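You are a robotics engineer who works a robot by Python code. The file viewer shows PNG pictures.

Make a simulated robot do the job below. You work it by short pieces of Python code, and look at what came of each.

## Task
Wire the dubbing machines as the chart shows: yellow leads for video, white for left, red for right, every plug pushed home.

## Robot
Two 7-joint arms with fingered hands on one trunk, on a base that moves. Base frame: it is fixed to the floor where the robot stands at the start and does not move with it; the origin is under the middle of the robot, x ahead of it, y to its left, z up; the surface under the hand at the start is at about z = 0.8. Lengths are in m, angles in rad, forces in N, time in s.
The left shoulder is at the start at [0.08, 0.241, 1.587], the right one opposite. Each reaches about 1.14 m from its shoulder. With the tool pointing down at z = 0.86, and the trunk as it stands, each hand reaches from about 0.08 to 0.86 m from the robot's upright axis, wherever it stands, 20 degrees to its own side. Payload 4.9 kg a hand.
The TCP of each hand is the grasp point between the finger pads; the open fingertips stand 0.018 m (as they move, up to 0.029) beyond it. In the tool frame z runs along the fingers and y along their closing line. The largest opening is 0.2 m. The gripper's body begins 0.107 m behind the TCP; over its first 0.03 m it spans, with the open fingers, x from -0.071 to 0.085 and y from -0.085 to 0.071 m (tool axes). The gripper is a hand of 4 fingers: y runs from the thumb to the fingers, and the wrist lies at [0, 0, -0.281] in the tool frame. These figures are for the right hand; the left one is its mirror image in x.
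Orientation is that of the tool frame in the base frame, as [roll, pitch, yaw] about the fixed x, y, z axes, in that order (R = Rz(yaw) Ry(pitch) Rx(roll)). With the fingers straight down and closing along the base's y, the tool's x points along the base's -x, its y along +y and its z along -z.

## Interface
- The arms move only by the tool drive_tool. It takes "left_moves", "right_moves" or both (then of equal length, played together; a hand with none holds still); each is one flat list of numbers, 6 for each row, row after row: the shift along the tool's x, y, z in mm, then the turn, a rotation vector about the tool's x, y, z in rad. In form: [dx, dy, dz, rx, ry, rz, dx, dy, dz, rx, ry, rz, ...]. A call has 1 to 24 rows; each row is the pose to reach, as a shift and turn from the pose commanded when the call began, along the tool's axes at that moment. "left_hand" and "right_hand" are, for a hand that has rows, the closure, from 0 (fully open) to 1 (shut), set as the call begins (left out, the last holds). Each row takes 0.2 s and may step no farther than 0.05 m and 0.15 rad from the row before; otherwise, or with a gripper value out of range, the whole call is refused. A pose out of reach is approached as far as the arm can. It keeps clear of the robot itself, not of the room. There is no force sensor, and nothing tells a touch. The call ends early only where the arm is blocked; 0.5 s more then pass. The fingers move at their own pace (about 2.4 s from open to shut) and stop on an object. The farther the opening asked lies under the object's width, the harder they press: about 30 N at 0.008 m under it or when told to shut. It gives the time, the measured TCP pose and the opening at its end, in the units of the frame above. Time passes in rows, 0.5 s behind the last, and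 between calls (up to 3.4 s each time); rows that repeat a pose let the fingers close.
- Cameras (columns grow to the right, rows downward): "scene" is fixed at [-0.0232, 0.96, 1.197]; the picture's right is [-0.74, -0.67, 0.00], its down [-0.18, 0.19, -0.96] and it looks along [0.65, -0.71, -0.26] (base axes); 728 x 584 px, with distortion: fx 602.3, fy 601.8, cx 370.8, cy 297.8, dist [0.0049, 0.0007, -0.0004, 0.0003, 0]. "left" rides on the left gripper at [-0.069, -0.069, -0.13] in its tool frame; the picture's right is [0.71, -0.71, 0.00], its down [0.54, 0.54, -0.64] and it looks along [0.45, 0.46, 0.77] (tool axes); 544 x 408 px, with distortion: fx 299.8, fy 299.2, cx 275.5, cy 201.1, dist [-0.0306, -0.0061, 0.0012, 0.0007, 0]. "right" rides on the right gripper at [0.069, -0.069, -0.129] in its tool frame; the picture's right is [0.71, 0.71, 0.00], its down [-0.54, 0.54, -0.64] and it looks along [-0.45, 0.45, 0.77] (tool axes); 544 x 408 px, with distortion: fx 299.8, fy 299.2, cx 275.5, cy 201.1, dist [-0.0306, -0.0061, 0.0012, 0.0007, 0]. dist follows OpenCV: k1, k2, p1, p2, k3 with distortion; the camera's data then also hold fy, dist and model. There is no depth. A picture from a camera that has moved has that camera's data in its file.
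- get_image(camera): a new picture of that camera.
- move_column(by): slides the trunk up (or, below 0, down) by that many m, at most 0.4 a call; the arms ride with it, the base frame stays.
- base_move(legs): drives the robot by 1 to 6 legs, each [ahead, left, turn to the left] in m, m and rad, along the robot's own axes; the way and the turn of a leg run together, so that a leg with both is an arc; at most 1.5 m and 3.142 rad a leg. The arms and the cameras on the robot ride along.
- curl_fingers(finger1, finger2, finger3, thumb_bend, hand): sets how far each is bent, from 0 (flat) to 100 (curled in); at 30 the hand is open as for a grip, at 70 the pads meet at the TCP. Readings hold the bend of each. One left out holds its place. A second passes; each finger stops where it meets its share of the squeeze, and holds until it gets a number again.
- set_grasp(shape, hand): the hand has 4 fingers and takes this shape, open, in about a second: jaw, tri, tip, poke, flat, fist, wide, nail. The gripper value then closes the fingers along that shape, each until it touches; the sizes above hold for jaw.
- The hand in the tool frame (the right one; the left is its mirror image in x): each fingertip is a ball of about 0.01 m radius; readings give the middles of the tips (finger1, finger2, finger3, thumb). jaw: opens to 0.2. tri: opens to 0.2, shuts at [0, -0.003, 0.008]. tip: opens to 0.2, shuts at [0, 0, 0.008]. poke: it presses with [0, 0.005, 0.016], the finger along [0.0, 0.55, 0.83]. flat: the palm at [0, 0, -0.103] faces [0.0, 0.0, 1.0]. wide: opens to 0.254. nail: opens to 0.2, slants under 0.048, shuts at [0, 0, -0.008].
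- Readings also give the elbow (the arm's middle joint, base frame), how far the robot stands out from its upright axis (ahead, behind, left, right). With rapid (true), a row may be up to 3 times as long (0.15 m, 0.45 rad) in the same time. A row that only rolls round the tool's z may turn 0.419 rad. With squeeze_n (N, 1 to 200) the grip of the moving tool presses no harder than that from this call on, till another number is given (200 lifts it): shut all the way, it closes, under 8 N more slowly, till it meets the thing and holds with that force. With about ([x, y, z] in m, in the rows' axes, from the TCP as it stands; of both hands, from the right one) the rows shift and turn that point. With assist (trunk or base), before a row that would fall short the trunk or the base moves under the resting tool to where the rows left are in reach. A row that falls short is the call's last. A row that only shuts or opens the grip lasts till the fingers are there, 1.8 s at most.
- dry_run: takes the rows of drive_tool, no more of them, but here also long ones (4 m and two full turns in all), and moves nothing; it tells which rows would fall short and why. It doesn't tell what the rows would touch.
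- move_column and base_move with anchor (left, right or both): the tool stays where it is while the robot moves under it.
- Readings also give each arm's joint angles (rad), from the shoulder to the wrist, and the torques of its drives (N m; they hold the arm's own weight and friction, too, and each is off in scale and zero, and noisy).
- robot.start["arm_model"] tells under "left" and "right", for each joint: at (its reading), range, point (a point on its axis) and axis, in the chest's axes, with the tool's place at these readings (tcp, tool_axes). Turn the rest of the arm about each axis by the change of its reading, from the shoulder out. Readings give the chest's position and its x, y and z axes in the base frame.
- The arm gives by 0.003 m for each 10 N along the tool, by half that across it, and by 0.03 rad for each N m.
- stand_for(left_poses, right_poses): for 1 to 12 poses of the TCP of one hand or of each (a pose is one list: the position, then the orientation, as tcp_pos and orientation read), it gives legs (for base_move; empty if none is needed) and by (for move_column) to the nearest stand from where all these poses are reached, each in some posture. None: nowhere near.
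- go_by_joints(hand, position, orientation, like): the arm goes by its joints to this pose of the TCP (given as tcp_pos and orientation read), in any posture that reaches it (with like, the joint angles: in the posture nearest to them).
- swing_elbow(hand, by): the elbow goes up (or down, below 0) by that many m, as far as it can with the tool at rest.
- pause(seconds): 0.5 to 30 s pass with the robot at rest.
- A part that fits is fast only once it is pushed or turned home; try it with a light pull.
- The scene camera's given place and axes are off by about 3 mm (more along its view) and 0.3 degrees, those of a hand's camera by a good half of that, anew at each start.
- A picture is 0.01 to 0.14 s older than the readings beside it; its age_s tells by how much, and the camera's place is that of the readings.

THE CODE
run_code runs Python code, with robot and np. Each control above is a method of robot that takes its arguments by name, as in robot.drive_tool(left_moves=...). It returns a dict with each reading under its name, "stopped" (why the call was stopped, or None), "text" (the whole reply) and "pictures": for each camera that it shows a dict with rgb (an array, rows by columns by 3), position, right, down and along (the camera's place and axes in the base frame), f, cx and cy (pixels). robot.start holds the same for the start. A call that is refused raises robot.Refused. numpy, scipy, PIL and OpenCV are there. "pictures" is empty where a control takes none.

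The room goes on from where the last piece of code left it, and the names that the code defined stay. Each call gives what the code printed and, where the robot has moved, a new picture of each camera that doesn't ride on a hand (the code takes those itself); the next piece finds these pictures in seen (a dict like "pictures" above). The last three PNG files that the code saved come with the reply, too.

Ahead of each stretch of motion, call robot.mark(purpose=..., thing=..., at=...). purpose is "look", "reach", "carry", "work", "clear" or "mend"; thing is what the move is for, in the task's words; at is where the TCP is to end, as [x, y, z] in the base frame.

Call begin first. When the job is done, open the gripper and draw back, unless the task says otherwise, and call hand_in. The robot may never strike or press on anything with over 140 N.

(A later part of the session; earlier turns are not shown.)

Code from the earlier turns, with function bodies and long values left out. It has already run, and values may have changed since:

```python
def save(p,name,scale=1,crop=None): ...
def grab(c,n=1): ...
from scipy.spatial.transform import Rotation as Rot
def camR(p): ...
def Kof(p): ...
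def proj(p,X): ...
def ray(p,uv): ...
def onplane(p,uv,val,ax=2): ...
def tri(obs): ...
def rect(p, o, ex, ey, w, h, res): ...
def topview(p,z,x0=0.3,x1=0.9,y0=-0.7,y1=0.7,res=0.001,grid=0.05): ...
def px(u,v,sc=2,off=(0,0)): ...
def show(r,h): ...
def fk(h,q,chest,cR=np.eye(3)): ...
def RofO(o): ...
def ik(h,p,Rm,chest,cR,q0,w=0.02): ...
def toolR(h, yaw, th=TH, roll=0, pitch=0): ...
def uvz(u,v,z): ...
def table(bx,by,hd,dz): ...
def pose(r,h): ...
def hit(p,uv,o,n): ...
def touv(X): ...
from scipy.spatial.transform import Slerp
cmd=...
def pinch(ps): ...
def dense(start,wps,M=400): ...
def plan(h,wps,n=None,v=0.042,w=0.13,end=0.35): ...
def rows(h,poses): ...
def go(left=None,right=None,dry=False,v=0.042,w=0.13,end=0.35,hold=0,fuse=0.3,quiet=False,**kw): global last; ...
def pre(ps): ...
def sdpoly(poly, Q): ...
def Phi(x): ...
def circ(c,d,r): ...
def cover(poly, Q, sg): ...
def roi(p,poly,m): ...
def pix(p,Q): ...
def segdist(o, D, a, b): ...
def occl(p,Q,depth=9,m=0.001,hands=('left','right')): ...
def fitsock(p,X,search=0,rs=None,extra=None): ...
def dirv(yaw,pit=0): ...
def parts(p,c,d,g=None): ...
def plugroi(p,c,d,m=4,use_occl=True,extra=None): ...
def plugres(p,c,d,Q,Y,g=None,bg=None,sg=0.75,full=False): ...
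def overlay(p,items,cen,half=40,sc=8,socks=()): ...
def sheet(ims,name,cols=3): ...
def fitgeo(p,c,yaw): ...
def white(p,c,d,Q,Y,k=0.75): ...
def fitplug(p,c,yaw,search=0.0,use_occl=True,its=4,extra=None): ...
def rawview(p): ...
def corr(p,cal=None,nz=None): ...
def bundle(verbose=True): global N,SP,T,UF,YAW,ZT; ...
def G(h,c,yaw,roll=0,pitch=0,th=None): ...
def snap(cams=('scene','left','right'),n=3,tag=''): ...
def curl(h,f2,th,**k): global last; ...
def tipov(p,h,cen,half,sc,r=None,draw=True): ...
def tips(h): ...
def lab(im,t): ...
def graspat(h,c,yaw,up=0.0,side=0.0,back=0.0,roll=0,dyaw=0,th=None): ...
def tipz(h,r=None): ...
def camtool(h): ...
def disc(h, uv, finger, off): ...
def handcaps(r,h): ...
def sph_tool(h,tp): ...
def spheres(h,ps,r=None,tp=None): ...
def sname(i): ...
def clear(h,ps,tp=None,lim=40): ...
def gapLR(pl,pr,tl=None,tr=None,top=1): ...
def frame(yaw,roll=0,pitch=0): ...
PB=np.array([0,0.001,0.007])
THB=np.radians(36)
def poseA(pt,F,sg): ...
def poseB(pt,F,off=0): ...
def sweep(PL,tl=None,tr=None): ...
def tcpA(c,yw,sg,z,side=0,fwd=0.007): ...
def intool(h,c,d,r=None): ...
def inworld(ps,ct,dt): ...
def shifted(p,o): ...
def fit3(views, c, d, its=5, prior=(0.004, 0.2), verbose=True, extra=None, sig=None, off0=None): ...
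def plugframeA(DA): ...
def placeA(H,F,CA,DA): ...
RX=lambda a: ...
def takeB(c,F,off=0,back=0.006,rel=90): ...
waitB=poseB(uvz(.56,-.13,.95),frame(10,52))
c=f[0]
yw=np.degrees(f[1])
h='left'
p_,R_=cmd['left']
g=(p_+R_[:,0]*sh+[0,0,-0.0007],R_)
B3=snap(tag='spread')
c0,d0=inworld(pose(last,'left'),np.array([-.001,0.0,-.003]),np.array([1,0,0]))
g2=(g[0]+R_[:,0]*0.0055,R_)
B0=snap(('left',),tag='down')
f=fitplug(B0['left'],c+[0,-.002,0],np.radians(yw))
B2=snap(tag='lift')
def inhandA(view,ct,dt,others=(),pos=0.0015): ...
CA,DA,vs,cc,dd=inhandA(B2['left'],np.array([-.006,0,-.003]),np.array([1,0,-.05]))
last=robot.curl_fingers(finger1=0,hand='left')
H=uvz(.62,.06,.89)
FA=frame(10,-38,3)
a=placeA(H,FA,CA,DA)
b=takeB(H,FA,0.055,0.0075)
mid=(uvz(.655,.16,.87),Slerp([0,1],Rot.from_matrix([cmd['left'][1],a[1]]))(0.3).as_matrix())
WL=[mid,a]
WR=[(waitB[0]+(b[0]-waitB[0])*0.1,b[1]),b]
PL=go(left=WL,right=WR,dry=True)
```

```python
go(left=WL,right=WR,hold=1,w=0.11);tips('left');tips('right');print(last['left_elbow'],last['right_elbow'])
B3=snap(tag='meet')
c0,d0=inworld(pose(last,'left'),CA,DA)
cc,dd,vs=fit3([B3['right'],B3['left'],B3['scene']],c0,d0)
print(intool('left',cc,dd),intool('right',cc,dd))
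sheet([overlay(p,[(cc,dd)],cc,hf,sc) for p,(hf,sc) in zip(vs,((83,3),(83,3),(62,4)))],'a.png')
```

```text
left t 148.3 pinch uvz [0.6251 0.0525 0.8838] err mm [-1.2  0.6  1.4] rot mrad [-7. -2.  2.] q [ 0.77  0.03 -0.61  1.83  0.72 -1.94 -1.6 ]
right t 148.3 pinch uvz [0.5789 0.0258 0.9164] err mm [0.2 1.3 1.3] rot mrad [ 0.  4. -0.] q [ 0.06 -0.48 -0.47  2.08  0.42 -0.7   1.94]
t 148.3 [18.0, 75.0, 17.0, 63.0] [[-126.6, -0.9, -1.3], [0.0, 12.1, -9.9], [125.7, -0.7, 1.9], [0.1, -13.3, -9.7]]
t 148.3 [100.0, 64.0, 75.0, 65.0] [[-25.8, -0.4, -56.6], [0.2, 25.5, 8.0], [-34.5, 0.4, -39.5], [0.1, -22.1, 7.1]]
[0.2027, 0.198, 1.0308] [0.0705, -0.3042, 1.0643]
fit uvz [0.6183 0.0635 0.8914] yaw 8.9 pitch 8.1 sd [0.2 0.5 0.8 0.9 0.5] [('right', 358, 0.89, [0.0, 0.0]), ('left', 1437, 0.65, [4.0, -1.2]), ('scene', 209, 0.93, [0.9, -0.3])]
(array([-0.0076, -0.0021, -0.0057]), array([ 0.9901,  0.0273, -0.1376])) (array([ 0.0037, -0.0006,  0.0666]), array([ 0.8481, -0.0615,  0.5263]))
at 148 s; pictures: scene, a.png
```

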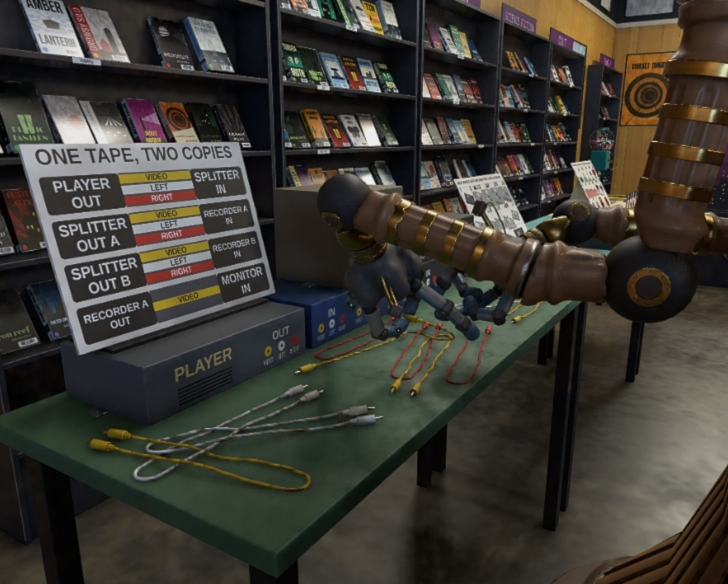

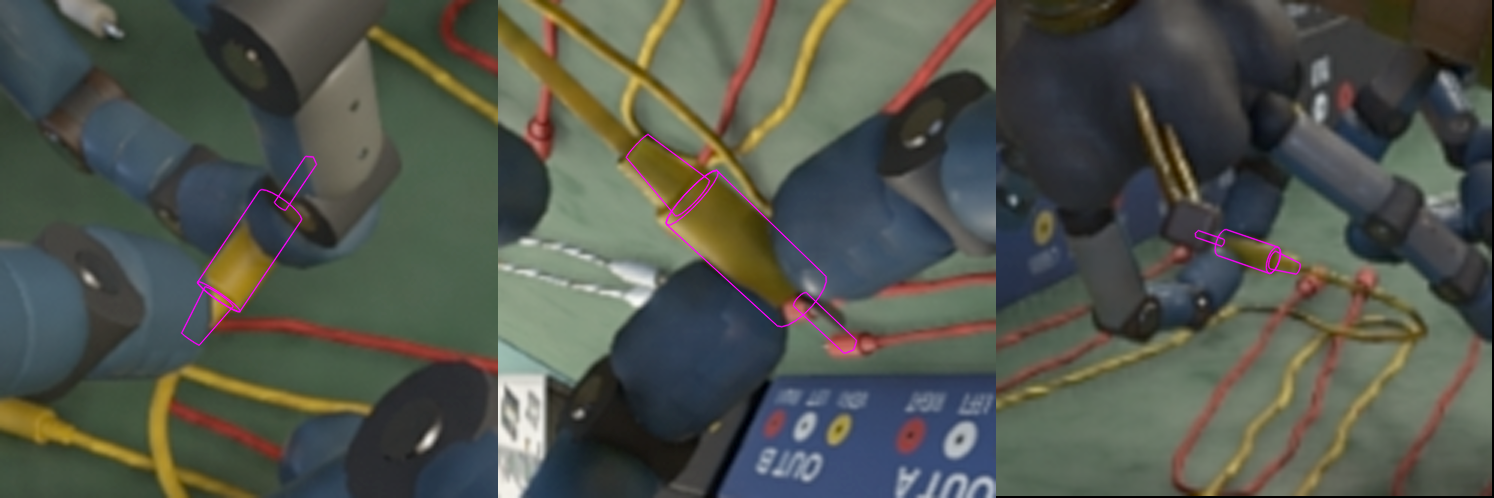

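```python
def takeB(c,F,off=0,back=0.0075,rel=90,dl=0,th=None):
    Fb=F@RX(rel)@Rot.from_euler('z',dl,degrees=True).as_matrix()
    Rm=Fb@toolR('right',0,THB if th is None else np.radians(th));return (c-back*F[:,0]-Rm@(PB+[0,0,off]),Rm)
pl=pose(last,'left');CA2,DA2=intool('left',cc,dd)
F=pl[1]@plugframeA(DA2);tb=[[-.0258,0,-.0566],[0,.016,.008],[-.0345,0,-.0395],[0,-.014,.006]]
res=[]
for th in(28,32,36,42):
  for dl in(-20,-14,-8,0,8,14,20):
    gs=gapLR(pl,takeB(cc,F,dl=dl,th=th,rel=90),None,tb,6)
    print(th,dl,gs[:4])
```

```text
28 -20 [(-16.4, 'f1.10', 'f3.6'), (-2.2, 'th.14', 'th.14'), (-1.4, 'f2.14', 'th.14'), (5.0, 'f2.8', 'f1.6')]
28 -14 [(-15.5, 'f1.12', 'f3.4'), (-1.1, 'th.14', 'th.14'), (-0.3, 'f2.14', 'th.14'), (4.9, 'f2.8', 'f1.4')]
28 -8 [(-16.3, 'f1.13', 'f3.4'), (-0.0, 'th.14', 'th.14'), (0.8, 'f2.14', 'th.14'), (4.4, 'f2.8', 'f1.4')]
28 0 [(-10.4, 'f1.14', 'f3.4'), (1.4, 'th.14', 'th.14'), (2.2, 'f2.14', 'th.14'), (3.5, 'th.14', 'f2.14')]
28 8 [(2.2, 'th.14', 'f2.14'), (2.7, 'th.14', 'th.14'), (3.4, 'f2.8', 'f1.4'), (3.6, 'f2.14', 'th.14')]
28 14 [(1.2, 'th.14', 'f2.14'), (3.2, 'f2.8', 'f1.4'), (3.7, 'th.14', 'th.14'), (3.8, 'f2.14', 'f2.14')]
28 20 [(0.1, 'th.14', 'f2.14'), (2.8, 'f2.14', 'f2.14'), (3.0, 'f2.8', 'f1.4'), (4.6, 'th.14', 'th.14')]
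32 -20 [(-20.1, 'f1.9', 'f3.6'), (-2.2, 'th.14', 'th.14'), (-1.3, 'f2.14', 'th.14'), (6.4, 'th.14', 'f2.14')]
32 -14 [(-19.4, 'f1.12', 'f3.4'), (-1.1, 'th.14', 'th.14'), (-0.2, 'f2.14', 'th.14'), (5.6, 'th.14', 'f2.14')]
32 -8 [(-21.3, 'f1.13', 'f3.4'), (-0.0, 'th.14', 'th.14'), (0.9, 'f2.14', 'th.14'), (4.7, 'th.14', 'f2.14')]
32 0 [(-12.9, 'f1.14', 'f3.4'), (1.4, 'th.14', 'th.14'), (2.3, 'f2.14', 'th.14'), (3.5, 'th.14', 'f2.14')]
32 8 [(2.2, 'th.14', 'f2.14'), (2.7, 'f1.14', 'f3.4'), (2.7, 'th.14', 'th.14'), (3.6, 'f2.14', 'th.14')]
32 14 [(1.2, 'th.14', 'f2.14'), (3.7, 'th.14', 'th.14'), (3.8, 'f2.14', 'f2.14'), (4.6, 'f2.14', 'th.14')]
32 20 [(0.1, 'th.14', 'f2.14'), (2.8, 'f2.14', 'f2.14'), (4.6, 'th.14', 'th.14'), (5.5, 'f2.14', 'th.14')]
36 -20 [(-15.2, 'f1.9', 'f3.6'), (-2.2, 'th.14', 'th.14'), (-1.2, 'f2.14', 'th.14'), (6.3, 'th.14', 'f2.14')]
36 -14 [(-15.5, 'f1.12', 'f3.4'), (-1.1, 'th.14', 'th.14'), (-0.2, 'f2.14', 'th.14'), (5.6, 'th.14', 'f2.14')]
36 -8 [(-16.5, 'f1.13', 'f3.3'), (-0.0, 'th.14', 'th.14'), (0.9, 'f2.14', 'th.14'), (4.7, 'th.14', 'f2.14')]
36 0 [(-10.6, 'f1.14', 'f3.3'), (1.4, 'th.14', 'th.14'), (2.3, 'f2.14', 'th.14'), (3.5, 'th.14', 'f2.14')]
36 8 [(2.2, 'th.14', 'f2.14'), (2.7, 'th.14', 'th.14'), (3.7, 'f2.14', 'th.14'), (3.7, 'f1.14', 'f3.3')]
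36 14 [(1.1, 'th.14', 'f2.14'), (3.7, 'th.14', 'th.14'), (3.7, 'f2.14', 'f2.14'), (4.7, 'f2.14', 'th.14')]
36 20 [(0.1, 'th.14', 'f2.14'), (2.7, 'f2.14', 'f2.14'), (4.6, 'th.14', 'th.14'), (5.6, 'f2.14', 'th.14')]
42 -20 [(-16.2, 'f1.10', 'f3.3'), (-2.1, 'th.14', 'th.14'), (-1.1, 'f2.14', 'th.14'), (6.3, 'th.14', 'f2.14')]
42 -14 [(-17.1, 'f1.12', 'f3.3'), (-1.1, 'th.14', 'th.14'), (-0.1, 'f2.14', 'th.14'), (5.5, 'th.14', 'f2.14')]
42 -8 [(-18.5, 'f1.13', 'f3.3'), (0.0, 'th.14', 'th.14'), (1.0, 'f2.14', 'th.14'), (4.7, 'th.14', 'f2.14')]
42 0 [(-11.8, 'f1.14', 'f3.3'), (1.4, 'th.14', 'th.14'), (2.4, 'f2.14', 'th.14'), (3.5, 'th.14', 'f2.14')]
42 8 [(2.2, 'th.14', 'f2.14'), (2.8, 'th.14', 'th.14'), (3.3, 'f1.14', 'f3.3'), (3.8, 'f2.14', 'th.14')]
42 14 [(1.1, 'th.14', 'f2.14'), (3.6, 'f2.14', 'f2.14'), (3.7, 'th.14', 'th.14'), (4.8, 'f2.14', 'th.14')]
42 20 [(0.1, 'th.14', 'f2.14'), (2.6, 'f2.14', 'f2.14'), (4.7, 'th.14', 'th.14'), (5.7, 'f2.14', 'th.14')]
at 148 s; pictures: none, as the robot has not moved
```

```python
THB=np.radians(38);PB=np.array([0,0.0015,0.0062])
def rel(h,target):
    # the target was measured against this hand's last reading: carry that reading's error over
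    p,Rm=pose(last,h);dR=cmd[h][1]@Rm.T
    return (target[0]+cmd[h][0]-p,dR@target[1])
b1=rel('right',takeB(cc,F,0.025,dl=10));b0=rel('right',takeB(cc,F,0,dl=10))
robot.mark(purpose='reach',thing='yellow lead, first plug, from the left hand',at=list(b0[0]))
print(sweep({'right':plan('right',[b1,b0],10)}))
go(right=[b1,b0],v=0.02,fuse=0,hold=1);tips('left');tips('right')
B4=snap(tag='round')
cc,dd,vs=fit3([B4['right'],B4['left'],B4['scene']],cc,dd)
print(intool('left',cc,dd),intool('right',cc,dd))
sheet([overlay(p,[(cc,dd)],cc,hf,sc) for p,(hf,sc) in zip(vs,((83,3),(83,3),(41,6)))],'a.png')
```

```text
((6.9, 'f1.14', 'f3.3', 9), {})
right t 150.2 pinch uvz [0.6115 0.0635 0.8908] err mm [0.4 0.2 1.4] rot mrad [ 1. -4. -4.] q [-0.1  -0.37 -0.43  1.86  0.59 -0.37  1.67]
t 150.2 [18.0, 75.0, 17.0, 63.0] [[-126.6, -0.9, -1.3], [0.0, 12.1, -9.9], [125.7, -0.7, 1.9], [0.1, -13.3, -9.7]]
t 150.2 [100.0, 64.0, 75.0, 65.0] [[-25.8, -0.4, -56.6], [0.2, 25.5, 8.0], [-34.5, 0.4, -39.5], [0.1, -22.1, 7.1]]
fit uvz [0.6186 0.0632 0.8915] yaw 5.7 pitch 3.3 sd [0.3 0.4 0.8 0.5 0.4] [('right', 772, 0.9, [0.0, 0.0]), ('left', 644, 0.73, [1.9, -4.4]), ('scene', 100, 0.9, [1.0, -0.2])]
(array([-0.0075, -0.0016, -0.0057]), array([ 0.9991,  0.018 , -0.0374])) (array([0.0054, 0.0029, 0.0112]), array([0.7471, 0.2743, 0.6054]))
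at 150 s; pictures: scene, a.png
```

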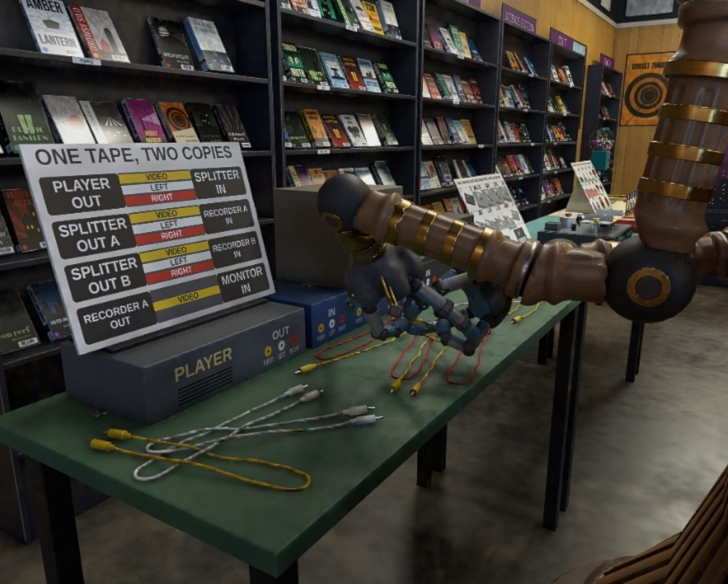

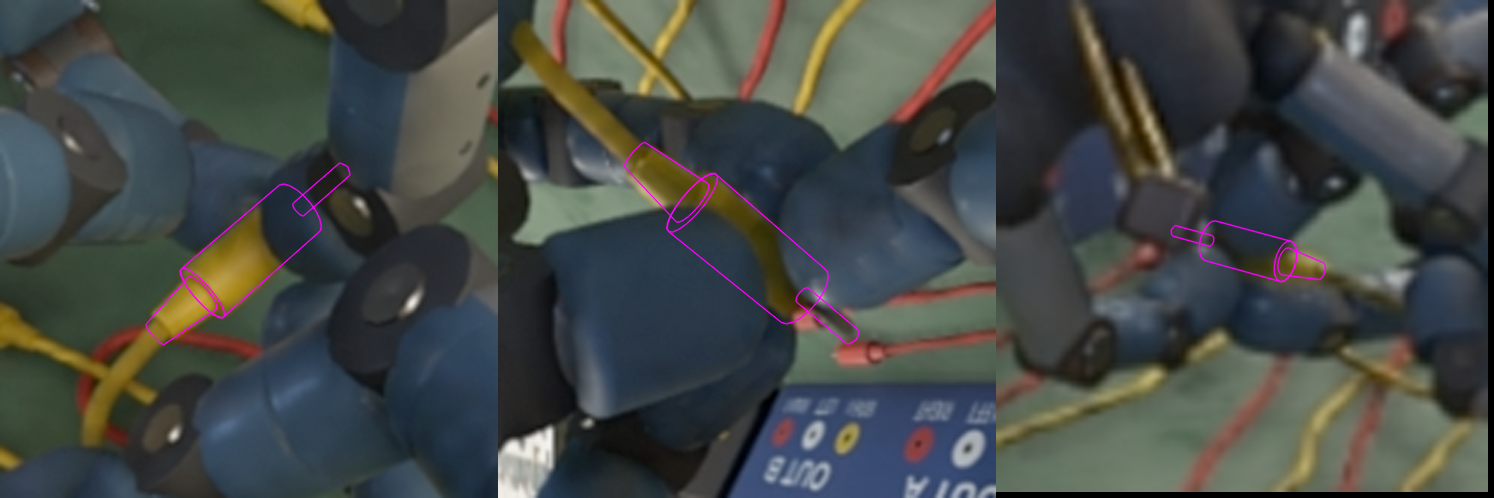

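```python
curl('right',71,71);tips('left')
last=robot.pause(seconds=0.6);tips('right')
B5=snap(tag='both')
cc,dd,vs=fit3([B5['right'],B5['left'],B5['scene']],cc,dd)
print(intool('left',cc,dd),intool('right',cc,dd))
sheet([overlay(p,[(cc,dd)],cc,hf,sc) for p,(hf,sc) in zip(vs,((83,3),(83,3),(41,6)))],'a.png')
```

```text
right t 151.7 bend [100.0, 63.0, 75.0, 75.0] f2 [-1.2 21.2 14.2] th [0.2 0.7 1.1] gap 4.4 f3 [-34.5   0.4 -39.5]
t 151.7 [18.0, 74.0, 17.0, 63.0] [[-126.6, -0.9, -1.3], [0.6, 13.3, -9.6], [125.7, -0.7, 1.9], [-1.0, -12.0, -10.1]]
t 152.3 [100.0, 64.0, 75.0, 73.0] [[-25.8, -0.4, -56.6], [-0.5, 20.5, 12.8], [-34.5, 0.4, -39.5], [0.5, -0.6, 0.4]]
fit uvz [0.6196 0.0665 0.8899] yaw -4.0 pitch 6.5 sd [1.9 2.7 1.6 2.8 1.6] [('left', 270, 0.75, [1.2, -1.3]), ('scene', 50, 0.51, [-0.0, -0.0])]
(array([-0.0074, -0.0053, -0.007 ]), array([0.9825, 0.1847, 0.0225])) (array([0.0036, 0.0021, 0.013 ]), array([0.8274, 0.3256, 0.4577]))
at 152 s; pictures: scene, a.png
```

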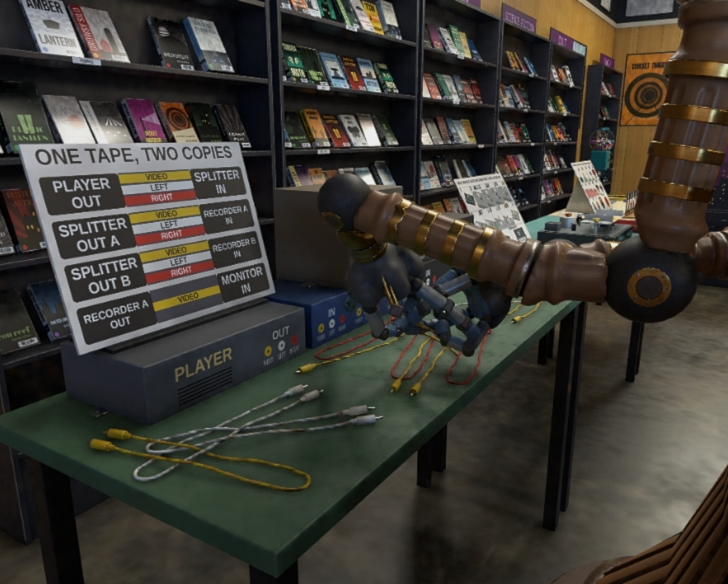

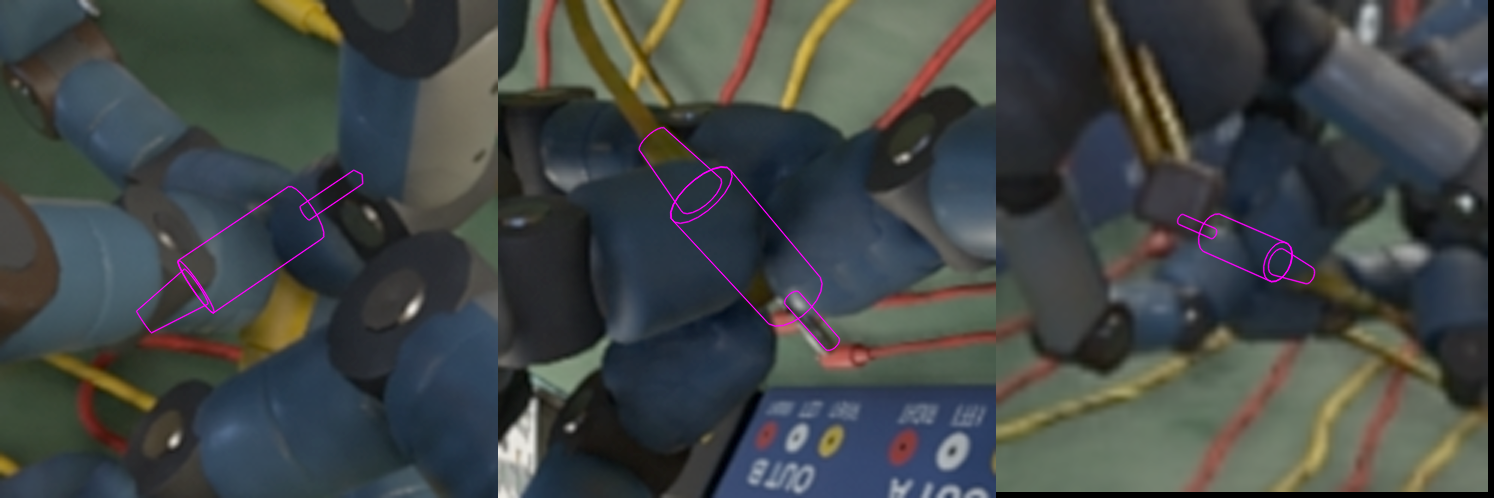

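```python
last=robot.curl_fingers(thumb_bend=66.5,hand='right');tips('right')
last=robot.curl_fingers(finger2=72,hand='right');tips('right')
last=robot.pause(seconds=0.6);tips('right');tips('left')
B5=snap(tag='both')
c0,d0=inworld(pose(last,'right'),np.array([.0054,.002,.0105]),np.array([.75,.15,.6]))
cc,dd,vs=fit3([B5['right'],B5['left'],B5['scene']],c0,d0)
print(intool('left',cc,dd),intool('right',cc,dd))
sheet([overlay(p,[(cc,dd)],cc,hf,sc) for p,(hf,sc) in zip(vs,((83,3),(83,3),(41,6)))],'a.png')
```

```text
t 153.1 [100.0, 63.0, 75.0, 66.0] [[-25.8, -0.4, -56.6], [-2.3, 22.6, 13.8], [-34.5, 0.4, -39.5], [0.7, -17.8, 6.0]]
t 154.4 [100.0, 67.0, 75.0, 66.0] [[-25.8, -0.4, -56.6], [-1.7, 15.0, 11.2], [-34.5, 0.4, -39.5], [0.1, -17.0, 5.8]]
t 155.0 [100.0, 67.0, 75.0, 66.0] [[-25.8, -0.4, -56.6], [-1.7, 15.0, 11.2], [-34.5, 0.4, -39.5], [0.1, -17.0, 5.8]]
t 155.0 [13.0, 74.0, 17.0, 63.0] [[-135.2, 0.9, -7.7], [0.2, 12.4, -10.3], [127.3, 0.2, 2.0], [-1.0, -12.0, -10.1]]
fit uvz [0.6189 0.0656 0.8896] yaw 10.0 pitch 1.0 sd [0.3 0.5 0.8 0.9 0.5] [('right', 391, 0.82, [0.0, 0.0]), ('left', 402, 0.77, [7.5, 4.0]), ('scene', 69, 0.51, [0.3, -0.6])]
(array([-0.008 , -0.0046, -0.0069]), array([ 0.9964, -0.0656, -0.0532])) (array([0.0036, 0.0029, 0.0123]), array([0.695 , 0.2551, 0.6723]))
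at 155 s; pictures: scene, a.png
```

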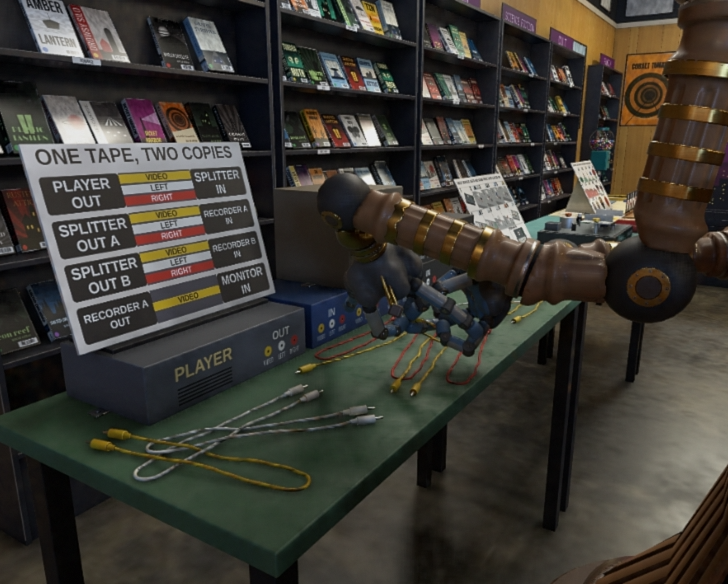

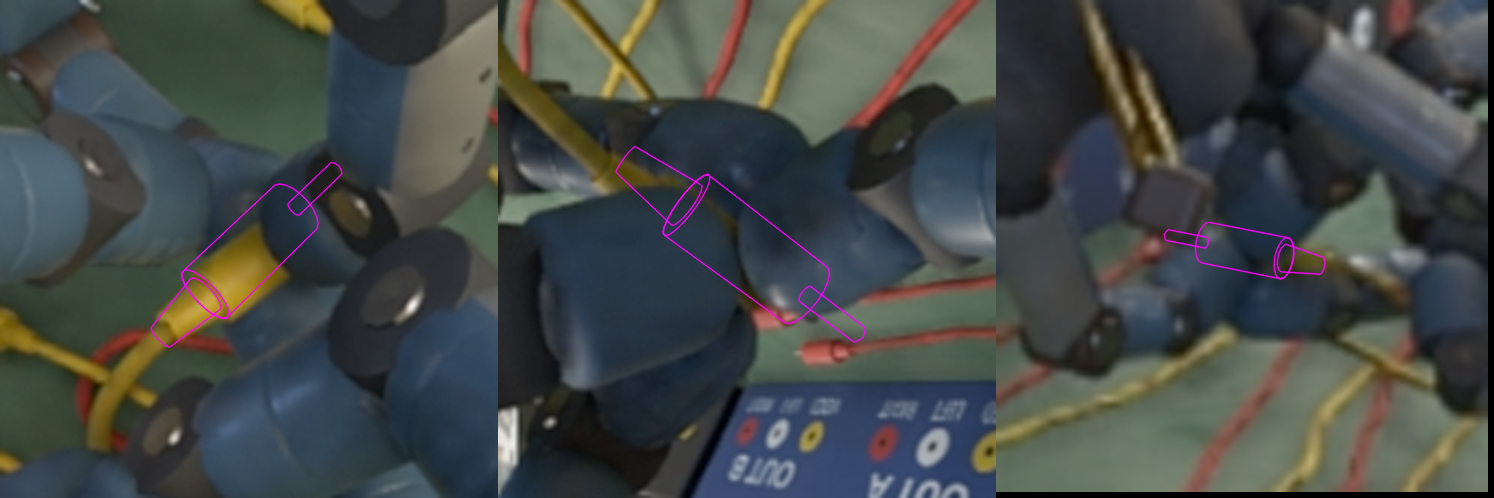

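```python
last=robot.curl_fingers(thumb_bend=68.5,hand='right');tips('right')
last=robot.pause(seconds=0.6);tips('right');tips('left');print(last['left_joint torques'],last['right_joint torques'])
B5=snap(tag='both')
cc,dd,vs=fit3([B5['right'],B5['left'],B5['scene']],cc,dd)
print(intool('left',cc,dd),intool('right',cc,dd))
sheet([overlay(p,[(cc,dd)],cc,hf,sc) for p,(hf,sc) in zip(vs,((83,3),(83,3),(41,6)))],'a.png')
```

```text
t 156.2 [100.0, 67.0, 75.0, 67.0] [[-25.8, -0.4, -56.6], [-1.7, 15.0, 11.2], [-34.5, 0.4, -39.5], [-0.3, -10.2, 3.1]]
t 156.8 [100.0, 66.0, 75.0, 80.0] [[-25.8, -0.4, -56.6], [-1.7, 15.9, 11.3], [-34.5, 0.4, -39.5], [-0.4, -7.6, 3.1]]
t 156.8 [13.0, 74.0, 17.0, 63.0] [[-135.2, 0.9, -7.7], [0.3, 13.7, -9.4], [127.3, 0.2, 2.0], [-0.3, -11.3, -10.6]]
[0.56, 14.04, -0.01, 9.92, 0.39, 0.19, 0.05] [-0.21, 4.99, -2.31, 15.42, 0.58, 2.21, 0.0]
fit uvz [0.6153 0.0746 0.8962] yaw 39.1 pitch 8.9 sd [0.6 0.4 0.8 0.8 0.4] [('right', 470, 0.84, [0.0, -0.0]), ('left', 273, 0.57, [-1.0, -6.4]), ('scene', 130, 0.58, [0.5, 0.8])]
(array([-0.0122, -0.0079, -0.0166]), array([ 0.8245, -0.3434, -0.4498])) (array([ 0.0012, -0.008 ,  0.0138]), array([ 0.4859, -0.182 ,  0.8549]))
at 157 s; pictures: scene, a.png
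```

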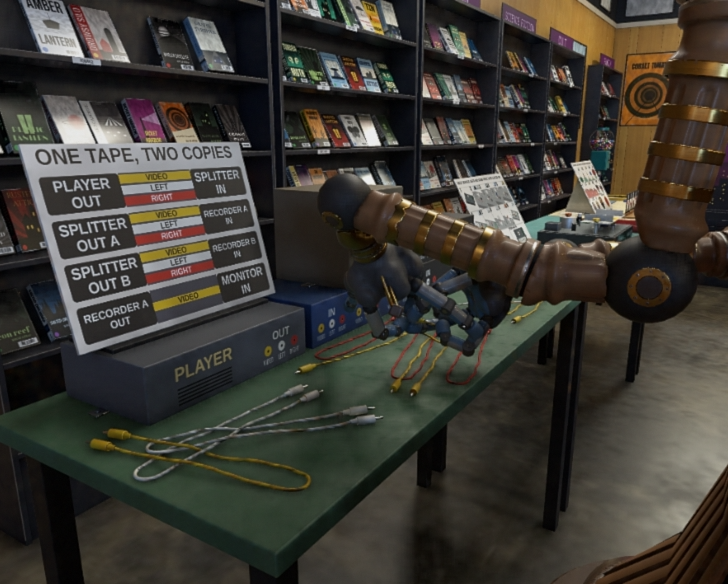

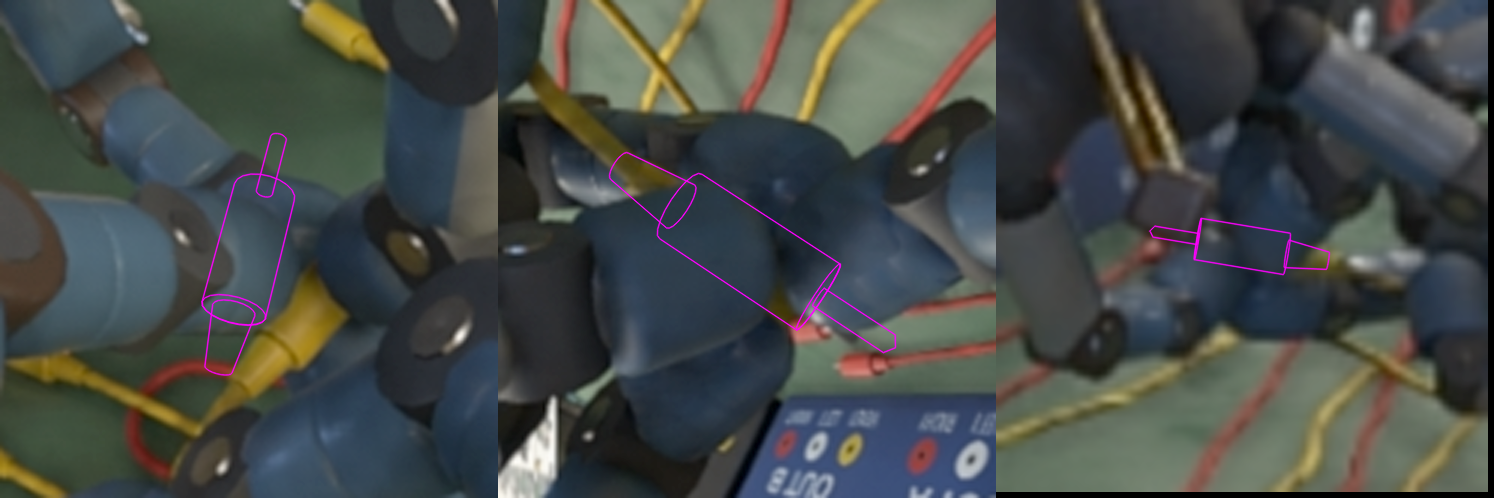

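```python
p_,R_=cmd['left'];fw=R_[:,0];up=-R_[:,2]
robot.mark(purpose='clear',thing='left hand off the yellow plug',at=list(p_+0.025*fw+0.05*up))
go(left=(p_,R_),left_hand=0.91,squeeze_n=200,fuse=0,quiet=True);tips('left');tips('right')
go(left=[(p_+0.012*fw+0.004*up,R_),(p_+0.025*fw+0.05*up,R_)],v=0.02,hold=1);tips('left');tips('right')
B6=snap(tag='taken')
c0,d0=inworld(pose(last,'right'),np.array([.0054,.005,.0115]),np.array([.78,0.0,.62]))
cc,dd,vs=fit3([B6['right'],B6['left'],B6['scene']],c0,d0)
print(intool('right',cc,dd))
sheet([overlay(p,[(cc,dd)],cc,hf,sc) for p,(hf,sc) in zip(vs,((83,3),(83,3),(41,6)))],'a.png')
```

```text
t 158.1 [13.0, 73.0, 17.0, 61.0] [[-135.2, 0.9, -7.7], [0.7, 17.9, -8.6], [127.3, 0.2, 2.0], [0.5, -15.6, -10.8]]
t 158.1 [100.0, 70.0, 75.0, 71.0] [[-25.8, -0.4, -56.6], [-2.7, 8.1, 8.5], [-34.5, 0.4, -39.5], [0.5, -13.8, 7.1]]
left t 159.7 pinch uvz [0.6523 0.0816 0.9244] err mm [-0.6  0.9  1.9] rot mrad [ 5. -2.  4.] q [ 0.76  0.13 -0.59  1.83  0.8  -1.99 -1.53]
t 159.7 [0.0, 72.0, 0.0, 61.0] [[-145.0, 0.2, -13.5], [0.7, 19.1, -7.7], [142.9, 0.3, -11.2], [-0.5, -18.8, -7.8]]
t 159.7 [100.0, 72.0, 75.0, 69.0] [[-25.8, -0.4, -56.6], [1.1, 5.6, 5.6], [-34.5, 0.4, -39.5], [-0.5, -12.6, 6.4]]
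fit uvz [0.625  0.0576 0.8945] yaw 36.2 pitch 13.9 sd [0.5 0.1 0.9 0.4 1.1] [('right', 1098, 0.98, [0.0, -0.0]), ('left', 968, 0.27, [-5.9, -6.1]), ('scene', 189, 0.51, [0.9, 3.0])]
(array([0.0127, 0.0065, 0.0094]), array([ 0.5653, -0.2079,  0.7983]))
at 160 s; pictures: scene, a.png
```

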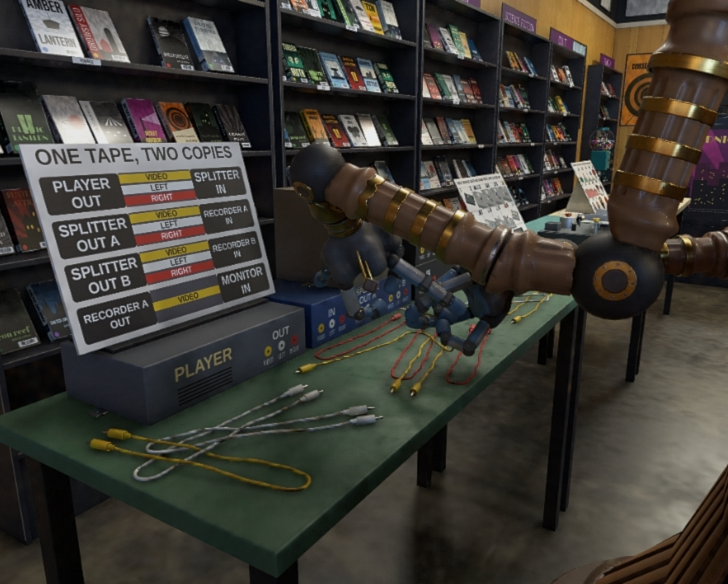

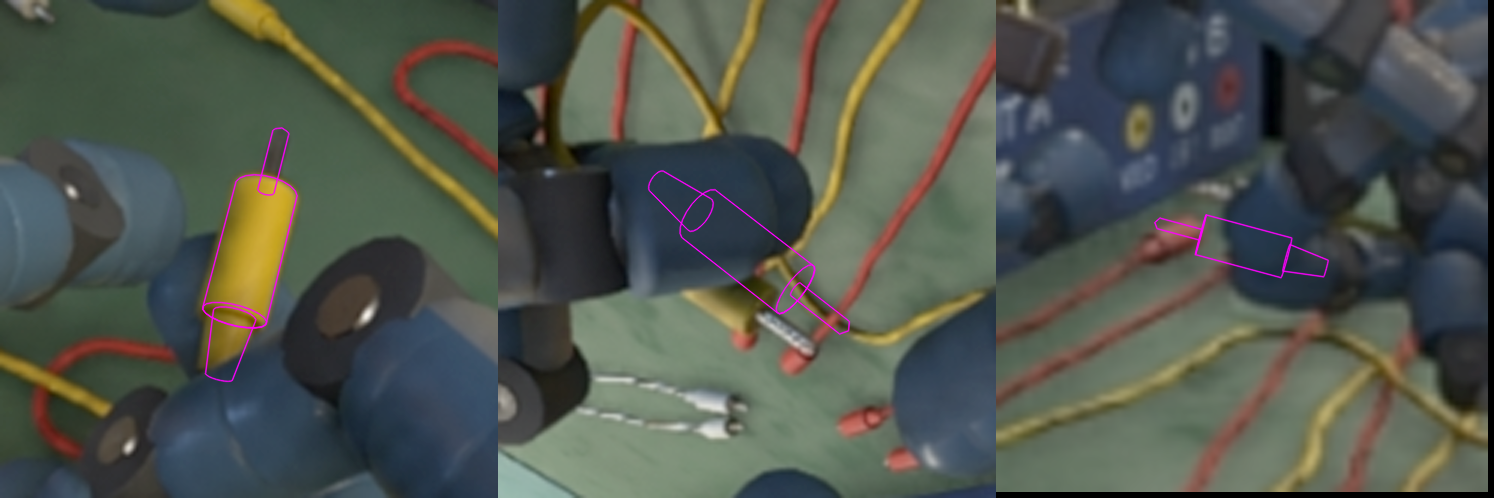

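```python
def cropxy(p,cen,half):
    c=np.round(proj(p,cen)).astype(int);H_,W_=p['rgb'].shape[:2]
    return int(np.clip(c[0]-half,0,W_-2*half)),int(np.clip(c[1]-half,0,H_-2*half))
oR=cropxy(vs[0],cc,83);oL=cropxy(vs[1],cc,83)
tip=tri([(B6['right'],px(280,130,3,oR)),(B6['left'],px(812-498,352,3,oL))]);fr=tri([(B6['right'],px(267,186,3,oR)),(B6['left'],px(757-498,312,3,oL))]);print(tip,fr)
d0=tip[0]-fr[0];print(np.linalg.norm(d0));d0/=np.linalg.norm(d0)
B7=snap(n=6,tag='loose')
cc,dd,vs=fit3([B7['right'],B7['left']],fr[0]-0.013*d0,d0,prior=(0.002,0.1))
print(intool('right',cc,dd))
save(B7['right'],'a.png',2);save(B7['left'],'b.png',2)
sheet([overlay(p,[(cc,dd)],cc,hf,sc) for p,(hf,sc) in zip(vs+[B7['scene']],((83,3),(83,3),(41,6)))],'c.png')
```

```text
(array([0.6207, 0.1742, 0.9074]), [array([-1.1,  1.7]), array([0.8, 2.1])]) (array([0.6103, 0.1665, 0.9053]), [array([-2.1,  2.9]), array([1.6, 3.6])])
0.013094517240972964
fit uvz [0.619 0.053 0.903] yaw 35.9 pitch 11.8 sd [0.5 0.1 0.9 0.4 0.5] [('right', 1147, 0.99, [0.0, 0.0]), ('left', 940, 0.58, [-0.6, -4.1])]
(array([ 0.0156,  0.0015, -0.0005]), array([ 0.5515, -0.1788,  0.8148]))
at 160 s; pictures: a.png, b.png, c.png
```

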